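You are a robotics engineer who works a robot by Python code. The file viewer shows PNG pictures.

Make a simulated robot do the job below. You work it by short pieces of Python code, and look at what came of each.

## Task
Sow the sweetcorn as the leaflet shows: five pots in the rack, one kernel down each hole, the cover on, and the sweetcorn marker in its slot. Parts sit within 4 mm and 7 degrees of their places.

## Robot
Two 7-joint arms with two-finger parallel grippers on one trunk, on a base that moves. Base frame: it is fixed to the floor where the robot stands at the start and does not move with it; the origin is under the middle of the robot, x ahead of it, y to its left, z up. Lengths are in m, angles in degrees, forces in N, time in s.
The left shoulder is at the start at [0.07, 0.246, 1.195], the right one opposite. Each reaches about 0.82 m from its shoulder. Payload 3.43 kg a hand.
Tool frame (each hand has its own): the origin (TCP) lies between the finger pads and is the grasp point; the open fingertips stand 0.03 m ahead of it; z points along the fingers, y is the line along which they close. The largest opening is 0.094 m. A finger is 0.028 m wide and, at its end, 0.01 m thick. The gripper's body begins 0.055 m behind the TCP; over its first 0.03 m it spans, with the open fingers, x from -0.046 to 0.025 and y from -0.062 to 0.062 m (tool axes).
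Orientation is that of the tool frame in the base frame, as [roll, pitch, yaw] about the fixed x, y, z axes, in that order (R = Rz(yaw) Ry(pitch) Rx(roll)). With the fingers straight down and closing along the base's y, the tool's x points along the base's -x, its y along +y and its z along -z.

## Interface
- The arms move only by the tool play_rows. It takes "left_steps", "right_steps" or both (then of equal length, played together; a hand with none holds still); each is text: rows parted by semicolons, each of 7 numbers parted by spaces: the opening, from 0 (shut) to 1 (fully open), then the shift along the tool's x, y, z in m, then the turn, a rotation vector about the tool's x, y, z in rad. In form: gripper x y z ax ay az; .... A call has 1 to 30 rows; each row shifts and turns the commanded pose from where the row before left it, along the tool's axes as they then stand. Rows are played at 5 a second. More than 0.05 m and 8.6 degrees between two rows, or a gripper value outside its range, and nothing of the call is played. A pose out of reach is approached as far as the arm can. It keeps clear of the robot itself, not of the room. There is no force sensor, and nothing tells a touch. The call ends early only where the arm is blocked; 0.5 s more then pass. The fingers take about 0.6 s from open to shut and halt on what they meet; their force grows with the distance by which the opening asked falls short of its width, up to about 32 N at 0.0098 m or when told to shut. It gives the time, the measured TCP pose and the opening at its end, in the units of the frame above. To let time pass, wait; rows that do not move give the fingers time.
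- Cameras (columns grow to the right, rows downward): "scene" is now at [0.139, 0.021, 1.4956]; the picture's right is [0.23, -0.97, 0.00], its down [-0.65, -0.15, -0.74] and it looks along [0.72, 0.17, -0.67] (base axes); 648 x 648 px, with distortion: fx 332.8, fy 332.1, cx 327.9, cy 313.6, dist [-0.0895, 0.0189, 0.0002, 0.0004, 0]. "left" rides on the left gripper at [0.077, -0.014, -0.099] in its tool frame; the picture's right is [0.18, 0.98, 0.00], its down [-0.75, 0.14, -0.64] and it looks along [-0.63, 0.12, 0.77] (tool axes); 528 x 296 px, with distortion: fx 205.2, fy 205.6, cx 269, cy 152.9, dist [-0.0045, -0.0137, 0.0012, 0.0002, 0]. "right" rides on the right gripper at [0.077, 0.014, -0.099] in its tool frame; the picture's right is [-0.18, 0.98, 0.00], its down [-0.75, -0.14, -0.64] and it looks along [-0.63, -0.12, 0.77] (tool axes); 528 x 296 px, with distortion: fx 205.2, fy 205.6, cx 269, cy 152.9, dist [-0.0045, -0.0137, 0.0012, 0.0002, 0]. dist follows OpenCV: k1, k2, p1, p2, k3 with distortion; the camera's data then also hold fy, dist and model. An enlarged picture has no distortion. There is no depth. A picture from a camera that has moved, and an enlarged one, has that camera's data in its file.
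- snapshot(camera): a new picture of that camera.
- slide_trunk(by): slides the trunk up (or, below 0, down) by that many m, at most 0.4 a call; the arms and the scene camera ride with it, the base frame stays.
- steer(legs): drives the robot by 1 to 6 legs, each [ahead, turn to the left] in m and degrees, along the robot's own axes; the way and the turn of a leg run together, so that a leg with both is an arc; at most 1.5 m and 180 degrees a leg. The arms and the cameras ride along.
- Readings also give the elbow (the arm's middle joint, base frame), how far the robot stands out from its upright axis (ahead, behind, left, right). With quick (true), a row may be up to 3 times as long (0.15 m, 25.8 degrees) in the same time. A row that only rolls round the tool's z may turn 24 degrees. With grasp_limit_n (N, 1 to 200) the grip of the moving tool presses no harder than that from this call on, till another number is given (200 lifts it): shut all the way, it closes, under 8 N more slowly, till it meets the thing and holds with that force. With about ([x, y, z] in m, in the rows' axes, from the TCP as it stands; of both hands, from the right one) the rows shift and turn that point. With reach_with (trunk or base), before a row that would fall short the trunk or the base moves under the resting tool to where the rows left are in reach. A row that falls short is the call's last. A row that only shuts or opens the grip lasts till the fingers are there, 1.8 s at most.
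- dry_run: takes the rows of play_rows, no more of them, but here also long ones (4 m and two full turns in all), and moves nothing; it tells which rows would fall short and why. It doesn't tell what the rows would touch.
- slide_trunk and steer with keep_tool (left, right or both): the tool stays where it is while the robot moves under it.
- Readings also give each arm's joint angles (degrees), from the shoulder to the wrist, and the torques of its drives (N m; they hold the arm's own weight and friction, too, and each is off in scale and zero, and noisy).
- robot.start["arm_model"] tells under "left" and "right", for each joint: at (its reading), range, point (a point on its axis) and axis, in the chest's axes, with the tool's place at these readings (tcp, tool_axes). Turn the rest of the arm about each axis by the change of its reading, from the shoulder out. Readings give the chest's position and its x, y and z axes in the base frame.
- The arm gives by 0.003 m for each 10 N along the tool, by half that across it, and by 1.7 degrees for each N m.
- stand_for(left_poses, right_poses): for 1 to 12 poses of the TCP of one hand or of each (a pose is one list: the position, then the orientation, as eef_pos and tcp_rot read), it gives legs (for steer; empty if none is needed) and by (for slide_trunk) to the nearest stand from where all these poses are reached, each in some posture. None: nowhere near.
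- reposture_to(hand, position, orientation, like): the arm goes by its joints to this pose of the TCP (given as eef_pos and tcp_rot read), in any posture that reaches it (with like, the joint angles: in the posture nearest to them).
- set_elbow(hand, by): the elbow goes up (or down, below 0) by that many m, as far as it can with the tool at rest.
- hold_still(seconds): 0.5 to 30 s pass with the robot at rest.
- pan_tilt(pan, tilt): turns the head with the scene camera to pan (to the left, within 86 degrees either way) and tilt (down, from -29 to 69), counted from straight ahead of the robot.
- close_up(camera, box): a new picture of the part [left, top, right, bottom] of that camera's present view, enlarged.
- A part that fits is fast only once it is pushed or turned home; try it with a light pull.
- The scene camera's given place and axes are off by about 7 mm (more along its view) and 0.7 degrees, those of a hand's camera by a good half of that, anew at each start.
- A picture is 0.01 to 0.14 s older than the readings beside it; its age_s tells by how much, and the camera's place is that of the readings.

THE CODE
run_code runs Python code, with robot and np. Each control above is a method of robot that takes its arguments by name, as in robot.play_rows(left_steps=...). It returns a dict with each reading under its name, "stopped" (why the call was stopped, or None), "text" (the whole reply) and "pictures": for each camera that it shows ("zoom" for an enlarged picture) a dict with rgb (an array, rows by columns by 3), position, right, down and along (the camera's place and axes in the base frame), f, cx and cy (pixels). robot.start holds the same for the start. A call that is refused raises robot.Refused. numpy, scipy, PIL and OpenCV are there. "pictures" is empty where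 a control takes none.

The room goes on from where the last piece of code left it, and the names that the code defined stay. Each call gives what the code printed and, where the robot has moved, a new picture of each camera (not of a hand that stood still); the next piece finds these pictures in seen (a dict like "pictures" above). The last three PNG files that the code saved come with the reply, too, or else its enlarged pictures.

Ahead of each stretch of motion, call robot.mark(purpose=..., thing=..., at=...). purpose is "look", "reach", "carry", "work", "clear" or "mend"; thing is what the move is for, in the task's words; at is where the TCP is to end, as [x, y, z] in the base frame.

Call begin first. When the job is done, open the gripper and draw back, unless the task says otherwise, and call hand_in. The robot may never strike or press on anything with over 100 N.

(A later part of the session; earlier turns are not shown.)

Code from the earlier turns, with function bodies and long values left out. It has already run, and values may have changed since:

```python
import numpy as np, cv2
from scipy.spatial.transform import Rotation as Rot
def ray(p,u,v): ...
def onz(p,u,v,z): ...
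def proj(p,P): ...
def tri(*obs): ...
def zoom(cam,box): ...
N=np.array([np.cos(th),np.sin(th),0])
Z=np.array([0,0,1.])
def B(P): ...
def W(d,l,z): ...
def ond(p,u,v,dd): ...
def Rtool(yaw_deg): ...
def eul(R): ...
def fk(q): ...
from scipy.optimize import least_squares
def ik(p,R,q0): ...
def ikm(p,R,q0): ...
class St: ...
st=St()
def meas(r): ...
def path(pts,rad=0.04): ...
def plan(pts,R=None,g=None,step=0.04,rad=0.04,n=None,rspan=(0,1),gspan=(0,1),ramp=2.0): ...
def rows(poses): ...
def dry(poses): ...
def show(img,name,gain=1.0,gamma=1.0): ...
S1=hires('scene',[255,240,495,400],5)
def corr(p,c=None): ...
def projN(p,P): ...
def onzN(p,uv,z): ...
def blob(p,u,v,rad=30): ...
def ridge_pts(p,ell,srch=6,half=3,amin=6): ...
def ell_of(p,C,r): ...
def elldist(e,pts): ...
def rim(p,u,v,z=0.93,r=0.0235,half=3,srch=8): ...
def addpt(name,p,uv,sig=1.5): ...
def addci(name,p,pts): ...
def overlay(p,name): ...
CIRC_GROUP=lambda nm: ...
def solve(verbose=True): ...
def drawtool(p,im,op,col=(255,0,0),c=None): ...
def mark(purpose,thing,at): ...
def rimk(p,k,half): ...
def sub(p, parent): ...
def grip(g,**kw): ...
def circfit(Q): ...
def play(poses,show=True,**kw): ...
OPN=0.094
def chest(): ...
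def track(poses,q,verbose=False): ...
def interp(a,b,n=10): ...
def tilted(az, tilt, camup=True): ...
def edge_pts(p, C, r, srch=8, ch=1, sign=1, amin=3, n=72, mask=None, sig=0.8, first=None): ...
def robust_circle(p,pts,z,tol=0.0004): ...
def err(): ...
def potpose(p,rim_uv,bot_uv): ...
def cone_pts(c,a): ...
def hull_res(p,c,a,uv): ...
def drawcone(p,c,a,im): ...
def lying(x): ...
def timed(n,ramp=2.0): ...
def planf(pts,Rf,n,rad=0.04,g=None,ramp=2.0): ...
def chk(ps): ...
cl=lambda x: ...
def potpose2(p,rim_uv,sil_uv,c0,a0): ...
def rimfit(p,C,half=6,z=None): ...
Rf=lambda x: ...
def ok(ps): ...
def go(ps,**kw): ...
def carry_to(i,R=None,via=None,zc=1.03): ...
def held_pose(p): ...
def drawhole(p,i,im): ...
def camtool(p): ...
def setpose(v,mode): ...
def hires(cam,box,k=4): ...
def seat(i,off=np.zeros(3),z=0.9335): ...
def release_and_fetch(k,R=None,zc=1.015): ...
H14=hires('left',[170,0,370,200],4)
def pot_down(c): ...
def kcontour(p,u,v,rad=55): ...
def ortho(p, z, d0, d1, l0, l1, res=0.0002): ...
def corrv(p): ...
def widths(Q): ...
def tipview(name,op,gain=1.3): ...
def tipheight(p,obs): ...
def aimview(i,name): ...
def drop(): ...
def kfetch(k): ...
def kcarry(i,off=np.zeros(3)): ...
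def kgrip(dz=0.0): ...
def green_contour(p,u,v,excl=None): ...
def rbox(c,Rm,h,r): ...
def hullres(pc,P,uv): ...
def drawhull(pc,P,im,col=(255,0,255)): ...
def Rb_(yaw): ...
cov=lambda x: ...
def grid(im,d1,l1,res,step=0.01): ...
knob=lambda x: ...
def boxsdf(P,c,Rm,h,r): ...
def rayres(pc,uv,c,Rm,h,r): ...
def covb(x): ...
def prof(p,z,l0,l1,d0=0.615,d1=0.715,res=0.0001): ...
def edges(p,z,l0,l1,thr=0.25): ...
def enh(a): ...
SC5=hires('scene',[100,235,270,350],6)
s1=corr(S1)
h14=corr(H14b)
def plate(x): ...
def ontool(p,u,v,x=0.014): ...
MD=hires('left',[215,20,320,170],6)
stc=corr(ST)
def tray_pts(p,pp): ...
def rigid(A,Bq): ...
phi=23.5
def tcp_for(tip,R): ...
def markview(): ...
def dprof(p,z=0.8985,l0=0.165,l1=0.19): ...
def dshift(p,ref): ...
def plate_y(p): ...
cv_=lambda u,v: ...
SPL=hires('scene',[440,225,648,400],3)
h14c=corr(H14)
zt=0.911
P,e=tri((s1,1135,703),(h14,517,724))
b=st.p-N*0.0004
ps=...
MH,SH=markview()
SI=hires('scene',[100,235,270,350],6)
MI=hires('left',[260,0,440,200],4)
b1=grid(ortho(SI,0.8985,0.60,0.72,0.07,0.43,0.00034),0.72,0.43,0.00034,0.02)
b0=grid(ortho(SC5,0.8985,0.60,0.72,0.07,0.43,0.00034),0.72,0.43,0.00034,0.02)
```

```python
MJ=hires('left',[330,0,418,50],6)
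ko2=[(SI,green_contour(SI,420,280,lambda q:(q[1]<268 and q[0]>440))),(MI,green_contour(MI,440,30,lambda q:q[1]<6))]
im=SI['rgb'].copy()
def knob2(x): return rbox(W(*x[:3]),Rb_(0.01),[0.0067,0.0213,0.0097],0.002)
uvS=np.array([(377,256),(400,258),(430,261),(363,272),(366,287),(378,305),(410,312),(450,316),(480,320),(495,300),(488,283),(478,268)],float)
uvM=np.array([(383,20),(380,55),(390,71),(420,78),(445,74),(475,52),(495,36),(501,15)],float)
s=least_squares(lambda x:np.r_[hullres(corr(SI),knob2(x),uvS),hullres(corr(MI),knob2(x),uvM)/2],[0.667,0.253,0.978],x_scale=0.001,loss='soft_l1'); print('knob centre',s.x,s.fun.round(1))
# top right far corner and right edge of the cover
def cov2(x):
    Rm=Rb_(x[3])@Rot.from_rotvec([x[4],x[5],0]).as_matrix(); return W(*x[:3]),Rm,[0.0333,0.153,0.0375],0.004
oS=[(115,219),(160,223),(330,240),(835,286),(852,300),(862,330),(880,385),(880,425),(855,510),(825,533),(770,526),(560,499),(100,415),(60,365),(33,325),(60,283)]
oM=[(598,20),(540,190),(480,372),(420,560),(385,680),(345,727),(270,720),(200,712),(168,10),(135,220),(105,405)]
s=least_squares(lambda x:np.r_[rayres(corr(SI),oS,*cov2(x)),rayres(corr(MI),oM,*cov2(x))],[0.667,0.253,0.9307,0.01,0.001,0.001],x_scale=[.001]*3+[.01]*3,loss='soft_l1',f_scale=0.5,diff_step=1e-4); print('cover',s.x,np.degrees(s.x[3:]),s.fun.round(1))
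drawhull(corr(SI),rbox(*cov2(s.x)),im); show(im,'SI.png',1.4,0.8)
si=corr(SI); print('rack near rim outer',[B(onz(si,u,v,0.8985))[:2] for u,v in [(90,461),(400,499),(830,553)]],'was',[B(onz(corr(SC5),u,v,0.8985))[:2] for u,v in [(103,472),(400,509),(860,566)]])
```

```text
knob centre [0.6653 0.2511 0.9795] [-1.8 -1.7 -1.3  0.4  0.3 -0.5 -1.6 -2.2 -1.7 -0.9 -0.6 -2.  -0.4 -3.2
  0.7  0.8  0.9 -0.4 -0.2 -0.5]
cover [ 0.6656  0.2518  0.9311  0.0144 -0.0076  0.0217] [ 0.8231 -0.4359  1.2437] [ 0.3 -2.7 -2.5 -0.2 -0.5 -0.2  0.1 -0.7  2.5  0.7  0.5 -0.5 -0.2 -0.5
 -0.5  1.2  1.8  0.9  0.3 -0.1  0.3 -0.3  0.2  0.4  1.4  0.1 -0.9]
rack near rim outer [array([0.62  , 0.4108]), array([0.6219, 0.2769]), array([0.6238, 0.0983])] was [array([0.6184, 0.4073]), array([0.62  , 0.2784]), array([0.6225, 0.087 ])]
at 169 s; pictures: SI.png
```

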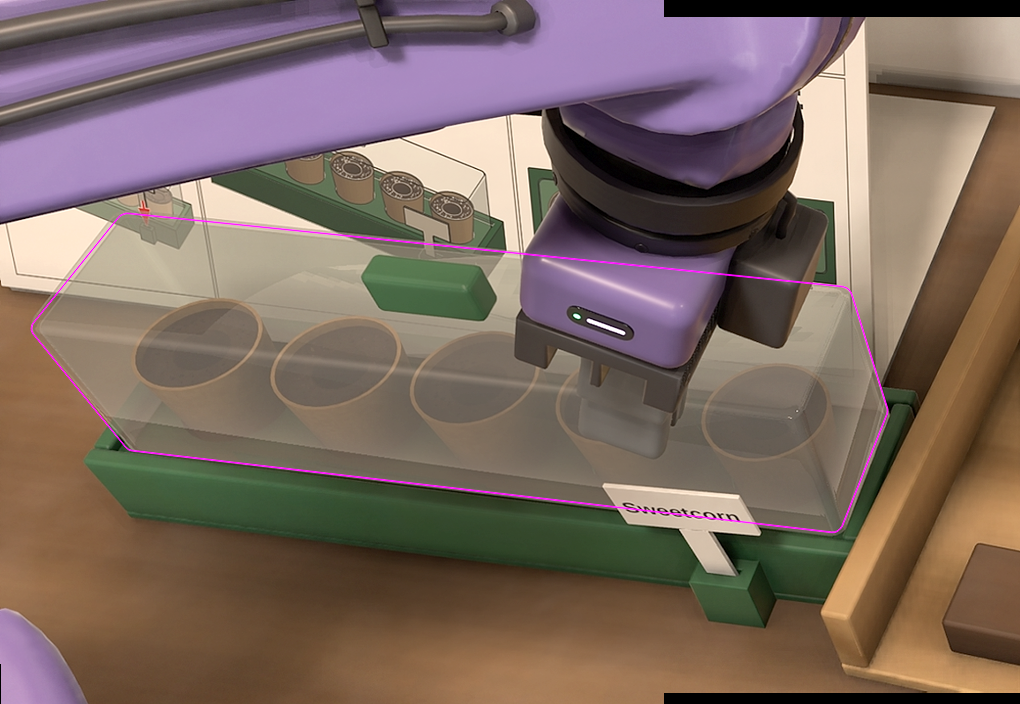

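```python
zt=0.904
wb=np.array([B(onz(s1,u,v,zt)) for u,v in [(1135,703),(1158,708),(1063,198),(1085,200)]]); wa=np.array([B(onz(stc,u,v,zt)) for u,v in [(1168,704),(1194,710),(1173,202),(1196,204)]])
def wallpt(w,f=0.24):
    a,b=w[:2].mean(0),w[2:].mean(0); return W(*(a+(b-a)*f)),np.degrees(np.arctan2(b[1]-a[1],b[0]-a[0]))
GB,yb=wallpt(wb); GA,ya_=wallpt(wa); print(B(GB),yb,B(GA),ya_)
RT_=Rtool(193.6+ya_)
mark('mend','tray',[GA[0],GA[1],0.912])
Rf=lambda x: Rot.from_rotvec(Z*np.radians(0.45+(90+ya_-0.45)*cl((x-0.22)/0.72))).as_matrix()@tilted(90,(phi-1)*(1-cl(x/0.25)))
ps=planf([W(0.615,0.0,1.02),[GA[0],GA[1],1.015],[GA[0],GA[1],0.965]],Rf,21,rad=[0.05,0.045],g=0.036/OPN); chk(ps); print(ok(ps))
```

```text
[ 0.6403 -0.43    0.904 ] 0.17824470911748166 [ 0.6277 -0.3674  0.904 ] -3.884205435508075
rows 21 max step 0.028 turn 6.3
True
at 169 s; pictures: scene
```

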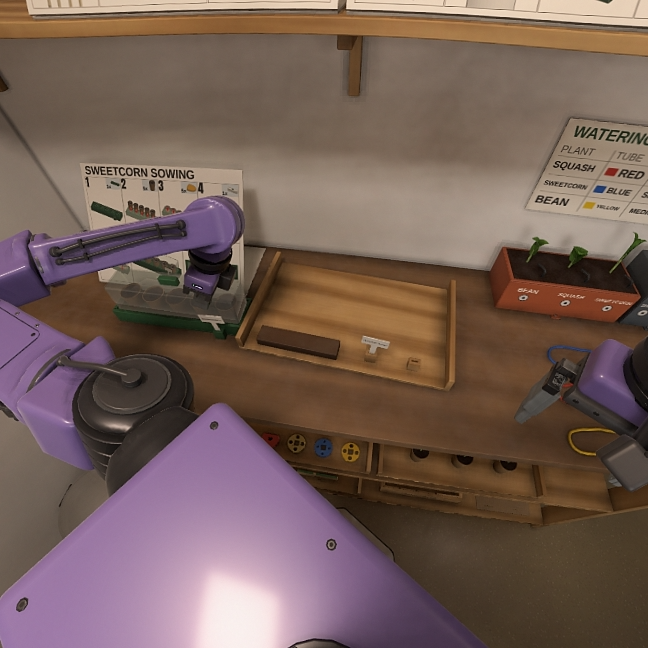

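```python
r=go(ps)
T1=hires('left',[170,0,370,200],4); im=T1['rgb'].copy(); tp,tR=T1['tcp']
u=projN(corr(T1),[np.r_[tp[:2],zt]+tR[:,0]*x for x in (0.055,-0.05)]); cv2.line(im,tuple(np.round(u[0]).astype(int).tolist()),tuple(np.round(u[1]).astype(int).tolist()),(255,0,0),1,cv2.LINE_AA); show(im,'T1.png',1.2,0.85)
```

```text
t 173.3 stop None cmd [ 0.6277 -0.3674  0.965 ] err mm [ 1.0728  0.0822 -0.8   ] rot err [0.05 0.31 0.28] open 0.0356 q [81.4, 26.5, 94.2, 85.5, -62.4, -109.2, 121.6] elbow [ 0.5996 -0.0307  1.1599]
at 173 s; pictures: scene, left, T1.png
```

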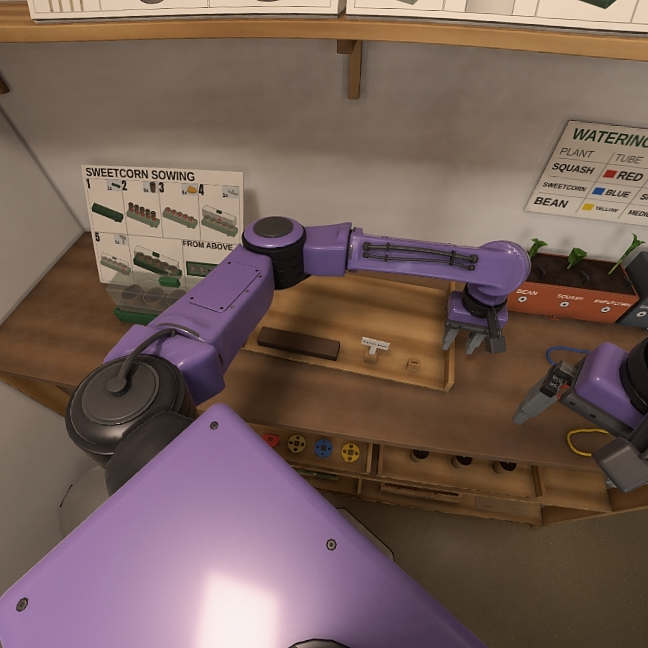

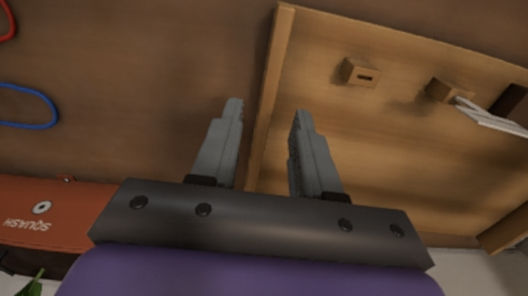

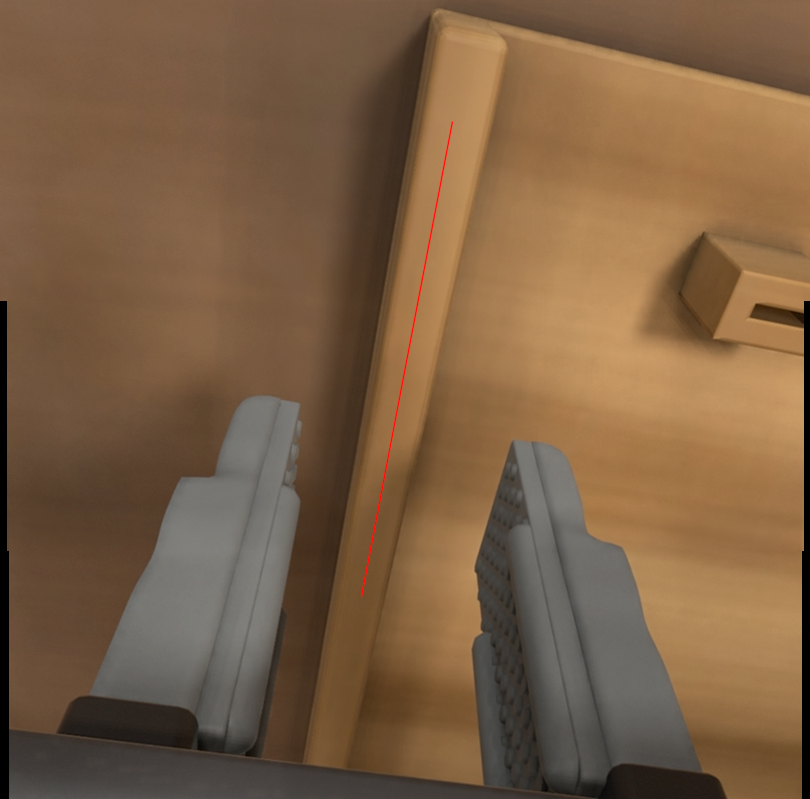

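```python
ps=plan([[st.p[0],st.p[1],0.9135]],step=0.022); ps+=[(ps[-1][0],ps[-1][1],x/OPN) for x in (0.024,0.015,0.008,0.003,0.003)]
r=go(ps,grasp_limit_n=25); assert r['left_opening']>0.008
mark('mend','tray',[GB[0],GB[1],0.9135])
r=go(plan([[GB[0],GB[1],0.9137]],Rtool(193.6+yb),step=0.009,ramp=2.5))
ST2=hires('scene',[215,240,500,400],5); show(ST2['rgb'],'ST.png',1.1,0.85)
```

```text
t 176.2 stop None cmd [ 0.6277 -0.3674  0.9135] err mm [ 0.3156  0.7798 -1.9   ] rot err [-0.15  0.28 -0.12] open 0.0117 q [76.7, 25.7, 92.5, 83.5, -69.1, -103.1, 117.6] elbow [ 0.5952 -0.0345  1.1372]
t 178.6 stop None cmd [ 0.6403 -0.43    0.9137] err mm [ 0.0503  2.3448 -2.1   ] rot err [ 0.1   0.44 -0.08] open 0.0117 q [77.1, 11.7, 94.1, 63.8, -69.3, -103.7, 116.0] elbow [ 0.5734 -0.1003  1.1325]
at 179 s; pictures: scene, left, ST.png
```

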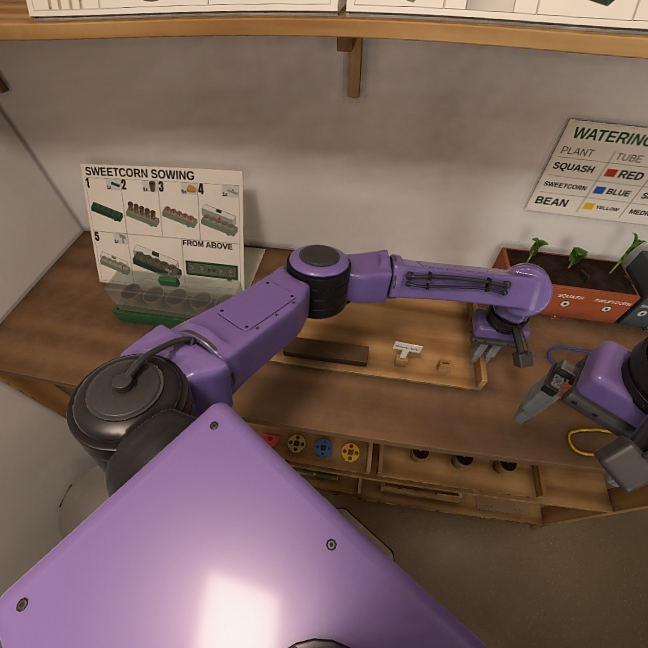

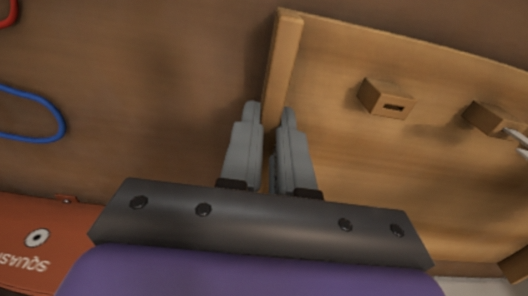

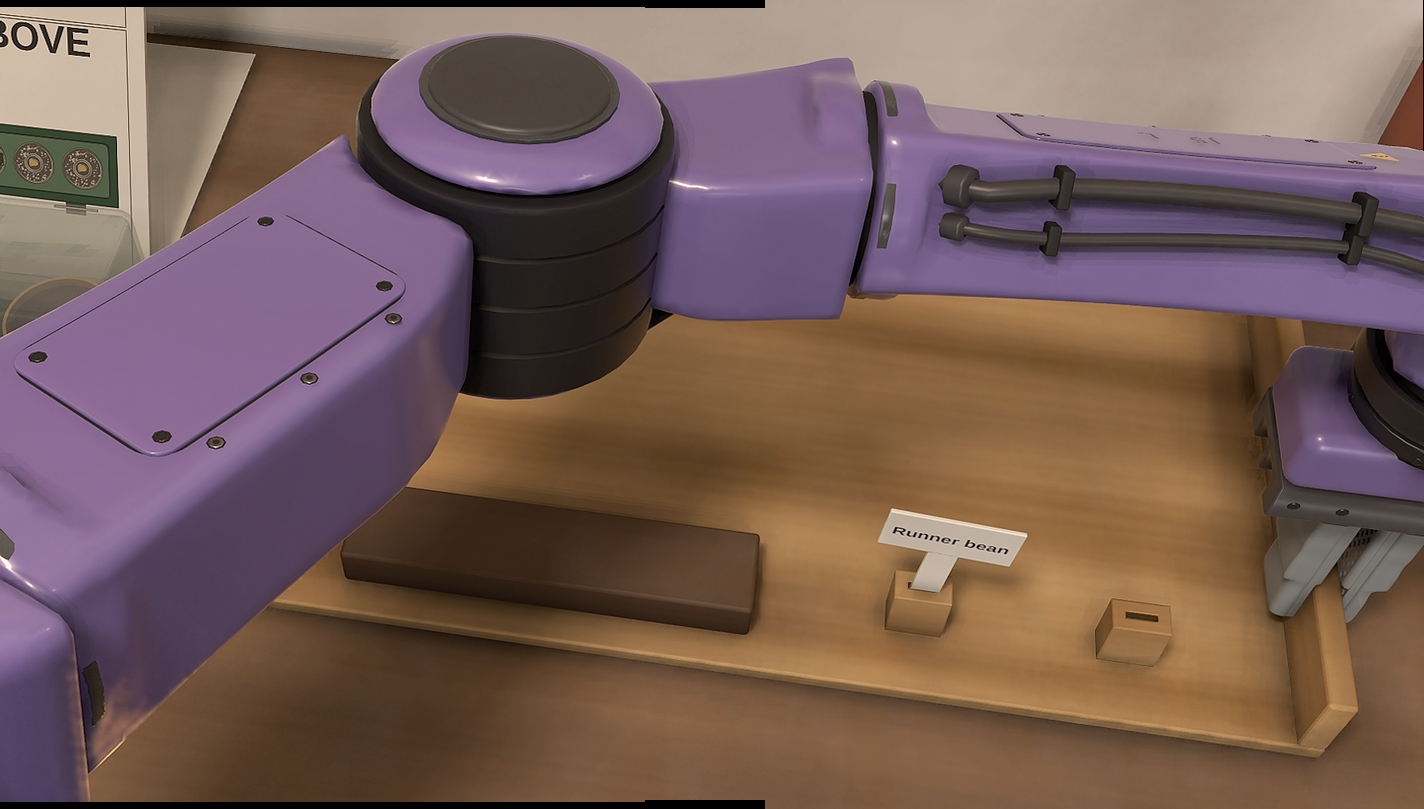

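```python
s2=corr(ST2); print('tray offset mm',(B(onz(s2,1318,757,0.8605))-B(onz(s1,1120,754,0.8605)))*1000,(B(onz(s2,341,546,0.888))-B(onz(s1,141,552,0.888)))*1000)
END=W(0.575,-0.01,1.08)
mark('clear','tray',END)
r=go([(st.p.copy(),st.R.copy(),0.034/OPN)])
ps=plan([[st.p[0],st.p[1],1.07],END],Rtool(180),g=0.9,rad=0.06,gspan=(0.3,0.8),rspan=(0.3,1),step=0.045); chk(ps)
r=go(ps)
F1=hires('scene',[100,235,290,355],6); show(F1['rgb'],'F1.png',1.4,0.8)
F2=hires('left',[330,30,528,200],4); show(F2['rgb'],'F2.png',1.4,0.8)
```

```text
tray offset mm [-0.8012  1.4026 -0.    ] [3.5936 1.4634 0.    ]
t 179.8 stop None cmd [ 0.6403 -0.43    0.9137] err mm [ 0.3921  2.0564 -2.3   ] rot err [ 0.1   0.44 -0.08] open 0.0338 q [77.0, 11.7, 94.1, 63.6, -69.3, -103.6, 115.9] elbow [ 0.5702 -0.1006  1.1312]
rows 14 max step 0.047 turn 1.6
t 183.1 stop None cmd [ 0.575 -0.01   1.08 ] err mm [-0.8623  1.6623 -0.6   ] rot err [-0.2 -0.1  0.2] open 0.0842 q [96.4, 103.7, 100.5, 140.7, -33.0, -126.8, 101.0] elbow [0.4318 0.2856 1.1956]
at 183 s; pictures: scene, left, F1.png, F2.png
```

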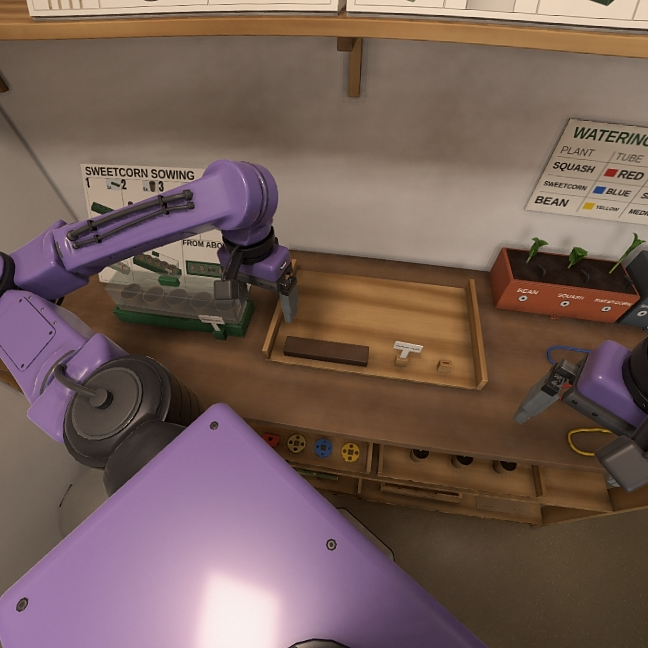

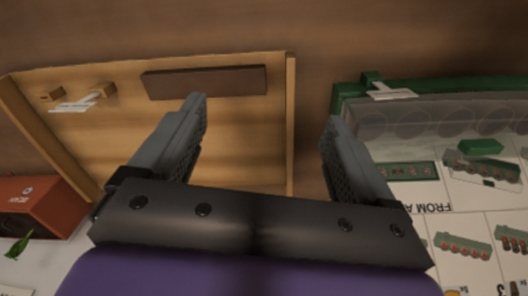

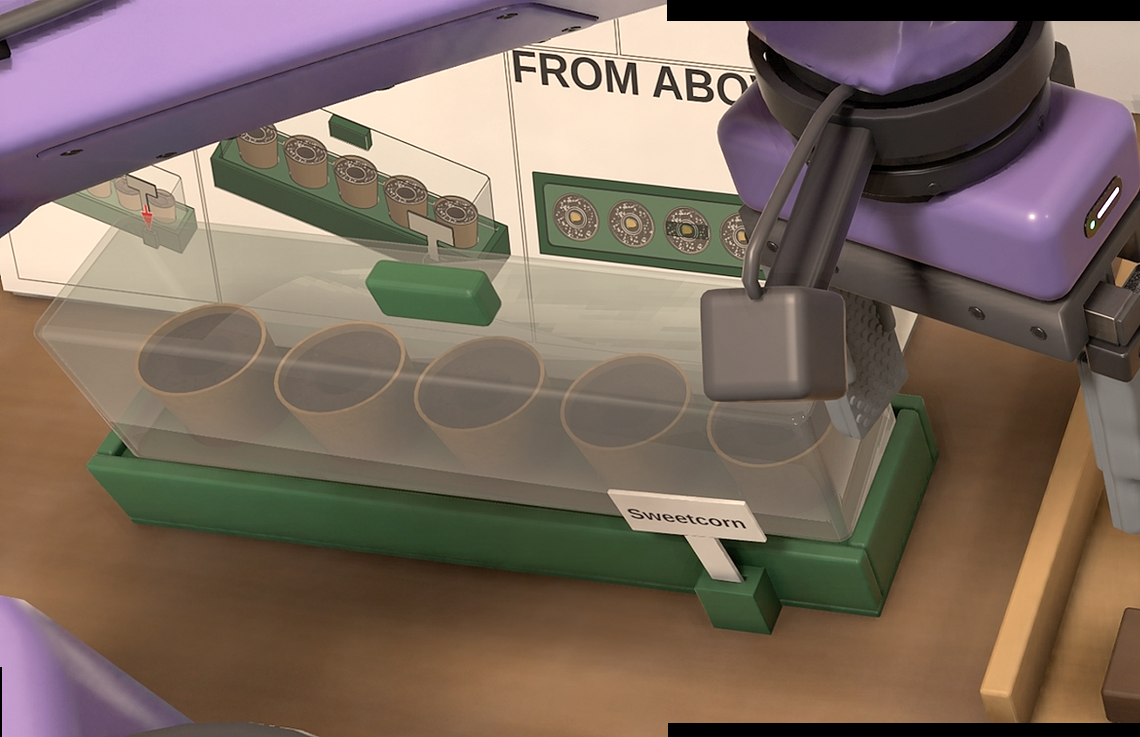

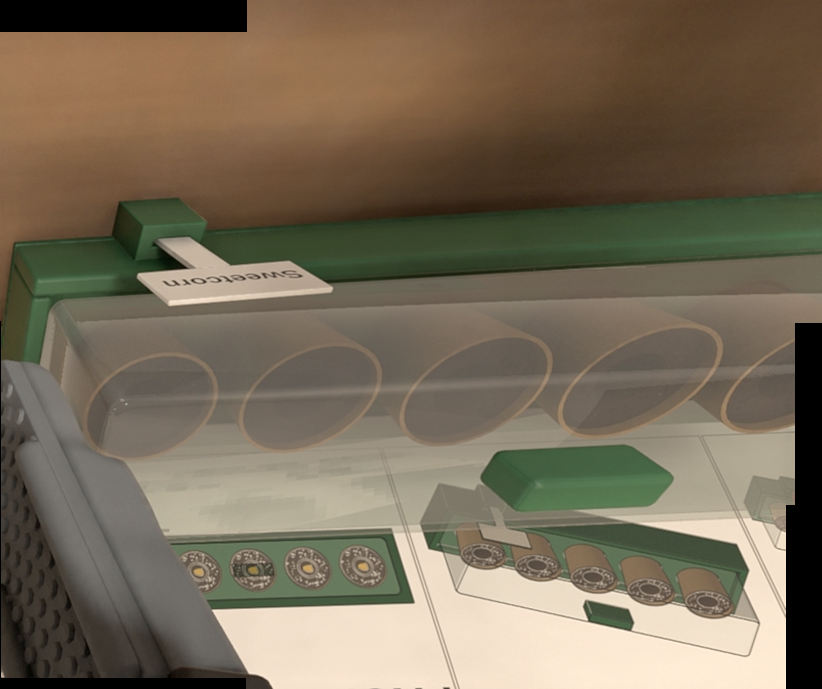

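```python
f1,f2,mh,mi,si=corr(F1),corr(F2),corr(MH),corr(MI),corr(SI)
C_={}
for nm,o in {'TL':[(f1,609,490),(f2,333,289),(mh,345,389)],'TR':[(f1,745,501),(f2,171,304)],'BR':[(f1,766,541),(f2,138,275)],'BL':[(f1,631,529),(f2,294,262)],'sockNL':[(f1,695,585),(f2,207,230)],'sockNR':[(f1,754,595),(f2,137,235)],'sockbotNR':[(f1,771,634),(f2,120,202)]}.items():
    P,e=tri(*o); C_[nm]=B(P); print(nm,C_[nm],e)
# marker top edge against the rack, both in the hand's view from above
top=[B(onz(mh,u,v,0.944)) for u,v in [(345,390),(314,610)]]; print('top edge',top,'socket corner',B(onz(mh,283,488,0.8875)),B(onz(mh,355,500,0.8875)))
print('scene, plate in the plane of its top edge',[B(ond(f1,u,v,np.mean(top,0)[0])) for u,v in [(609,490),(745,501)]],'stem at slot',B(onz(f1,728,581,0.8875)))
uvS=np.array([(383,261),(430,266),(367,277),(370,293),(384,313),(420,318),(480,325),(500,305),(493,288),(481,273)],float)
uvF=np.array([(500,451),(560,448),(630,445),(655,458),(673,478),(650,494),(590,503),(535,510),(500,495),(482,475),(488,459)],float)
s=least_squares(lambda x:np.r_[hullres(f1,knob2(x),uvS),hullres(f2,knob2(x),uvF),hullres(mi,knob2(x),uvM)/2],[0.667,0.253,0.978],x_scale=0.001,loss='soft_l1'); print('knob centre',s.x,'seated z 0.978')
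oF=[(60,300),(200,289),(450,274),(700,260),(810,254),(200,533),(400,526),(700,508)]
oS1=[(125,223),(38,328),(65,372),(105,422),(300,476),(560,506),(830,540),(872,485),(540,261),(680,277)]
s=least_squares(lambda x:np.r_[rayres(f1,oS1,*cov2(x)),rayres(f2,oF,*cov2(x)),rayres(mi,oM,*cov2(x))],[0.667,0.253,0.9307,0.01,0.001,0.001],x_scale=[.001]*3+[.01]*3,loss='soft_l1',f_scale=0.5,diff_step=1e-4); print('cover',s.x,np.degrees(s.x[3:]),s.fun.round(1))
for i,uv in zip(range(1,5),[(201,349),(340,367),(480,384),(626,401)]):
    try:
        pts=rim(F1,*uv,z=0.928,r=0.0243,half=3); c,rr,_=robust_circle(F1,pts,0.928); print('pot',i,B(c),round(rr,4))
    except Exception as ex: print(i,ex)
print('rack near corners',B(onz(f1,88,465,0.8985)),B(onz(f1,862,558,0.8985)),'at first',B(onz(corr(SC5),98,472,0.8985)),B(onz(corr(SC5),866,567,0.8985)))
```

```text
TL [0.6128 0.1724 0.941 ] [0.0005, 0.0007, 0.0002]
TR [0.6095 0.1154 0.9515] [0.0002, 0.0002]
BR [0.6129 0.1165 0.9216] [0.0001, 0.0001]
BL [0.6116 0.1703 0.9195] [0.0001, 0.0001]
sockNL [0.6137 0.157  0.8817] [0.0001, 0.0001]
sockNR [0.617  0.1345 0.8748] [0.001, 0.001]
sockbotNR [0.6088 0.1295 0.8602] [0.0002, 0.0002]
top edge [array([0.6128, 0.1722, 0.944 ]), array([0.614 , 0.1391, 0.944 ])] socket corner [0.6081 0.1536 0.8875] [0.6226 0.1538 0.8875]
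scene, plate in the plane of its top edge [array([0.6134, 0.1725, 0.941 ]), array([0.6134, 0.1182, 0.9456])] stem at slot [0.614  0.1417 0.8875]
knob centre [0.6662 0.252  0.9772] seated z 0.978
cover [0.6663 0.2502 0.9289 0.026  0.0109 0.066 ] [1.4909 0.6237 3.7793] [ 0.3 -0.1  0.2 -1.  -0.8 -1.  -0.1 -0.7  0.3 -0.1  0.6  1.4  1.1  0.5
  0.2 -2.4 -1.9 -3.9  1.9  1.   0.3 -0.1  0.3  0.3  0.3 -0.1  0.4 -0.4
 -1. ]
pot 1 [0.6641 0.3733 0.928 ] 0.0244
pot 2 [0.6638 0.3124 0.928 ] 0.0243
pot 3 [0.6646 0.2532 0.928 ] 0.0242
pot 4 [0.6652 0.192  0.928 ] 0.0243
rack near corners [0.6205 0.4131 0.8985] [0.6259 0.0884 0.8985] at first [0.618  0.4094 0.8985] [0.6224 0.0846 0.8985]
at 183 s; pictures: none, as the robot has not moved
```

Request:
hand_in()

```text
Handed in.
```

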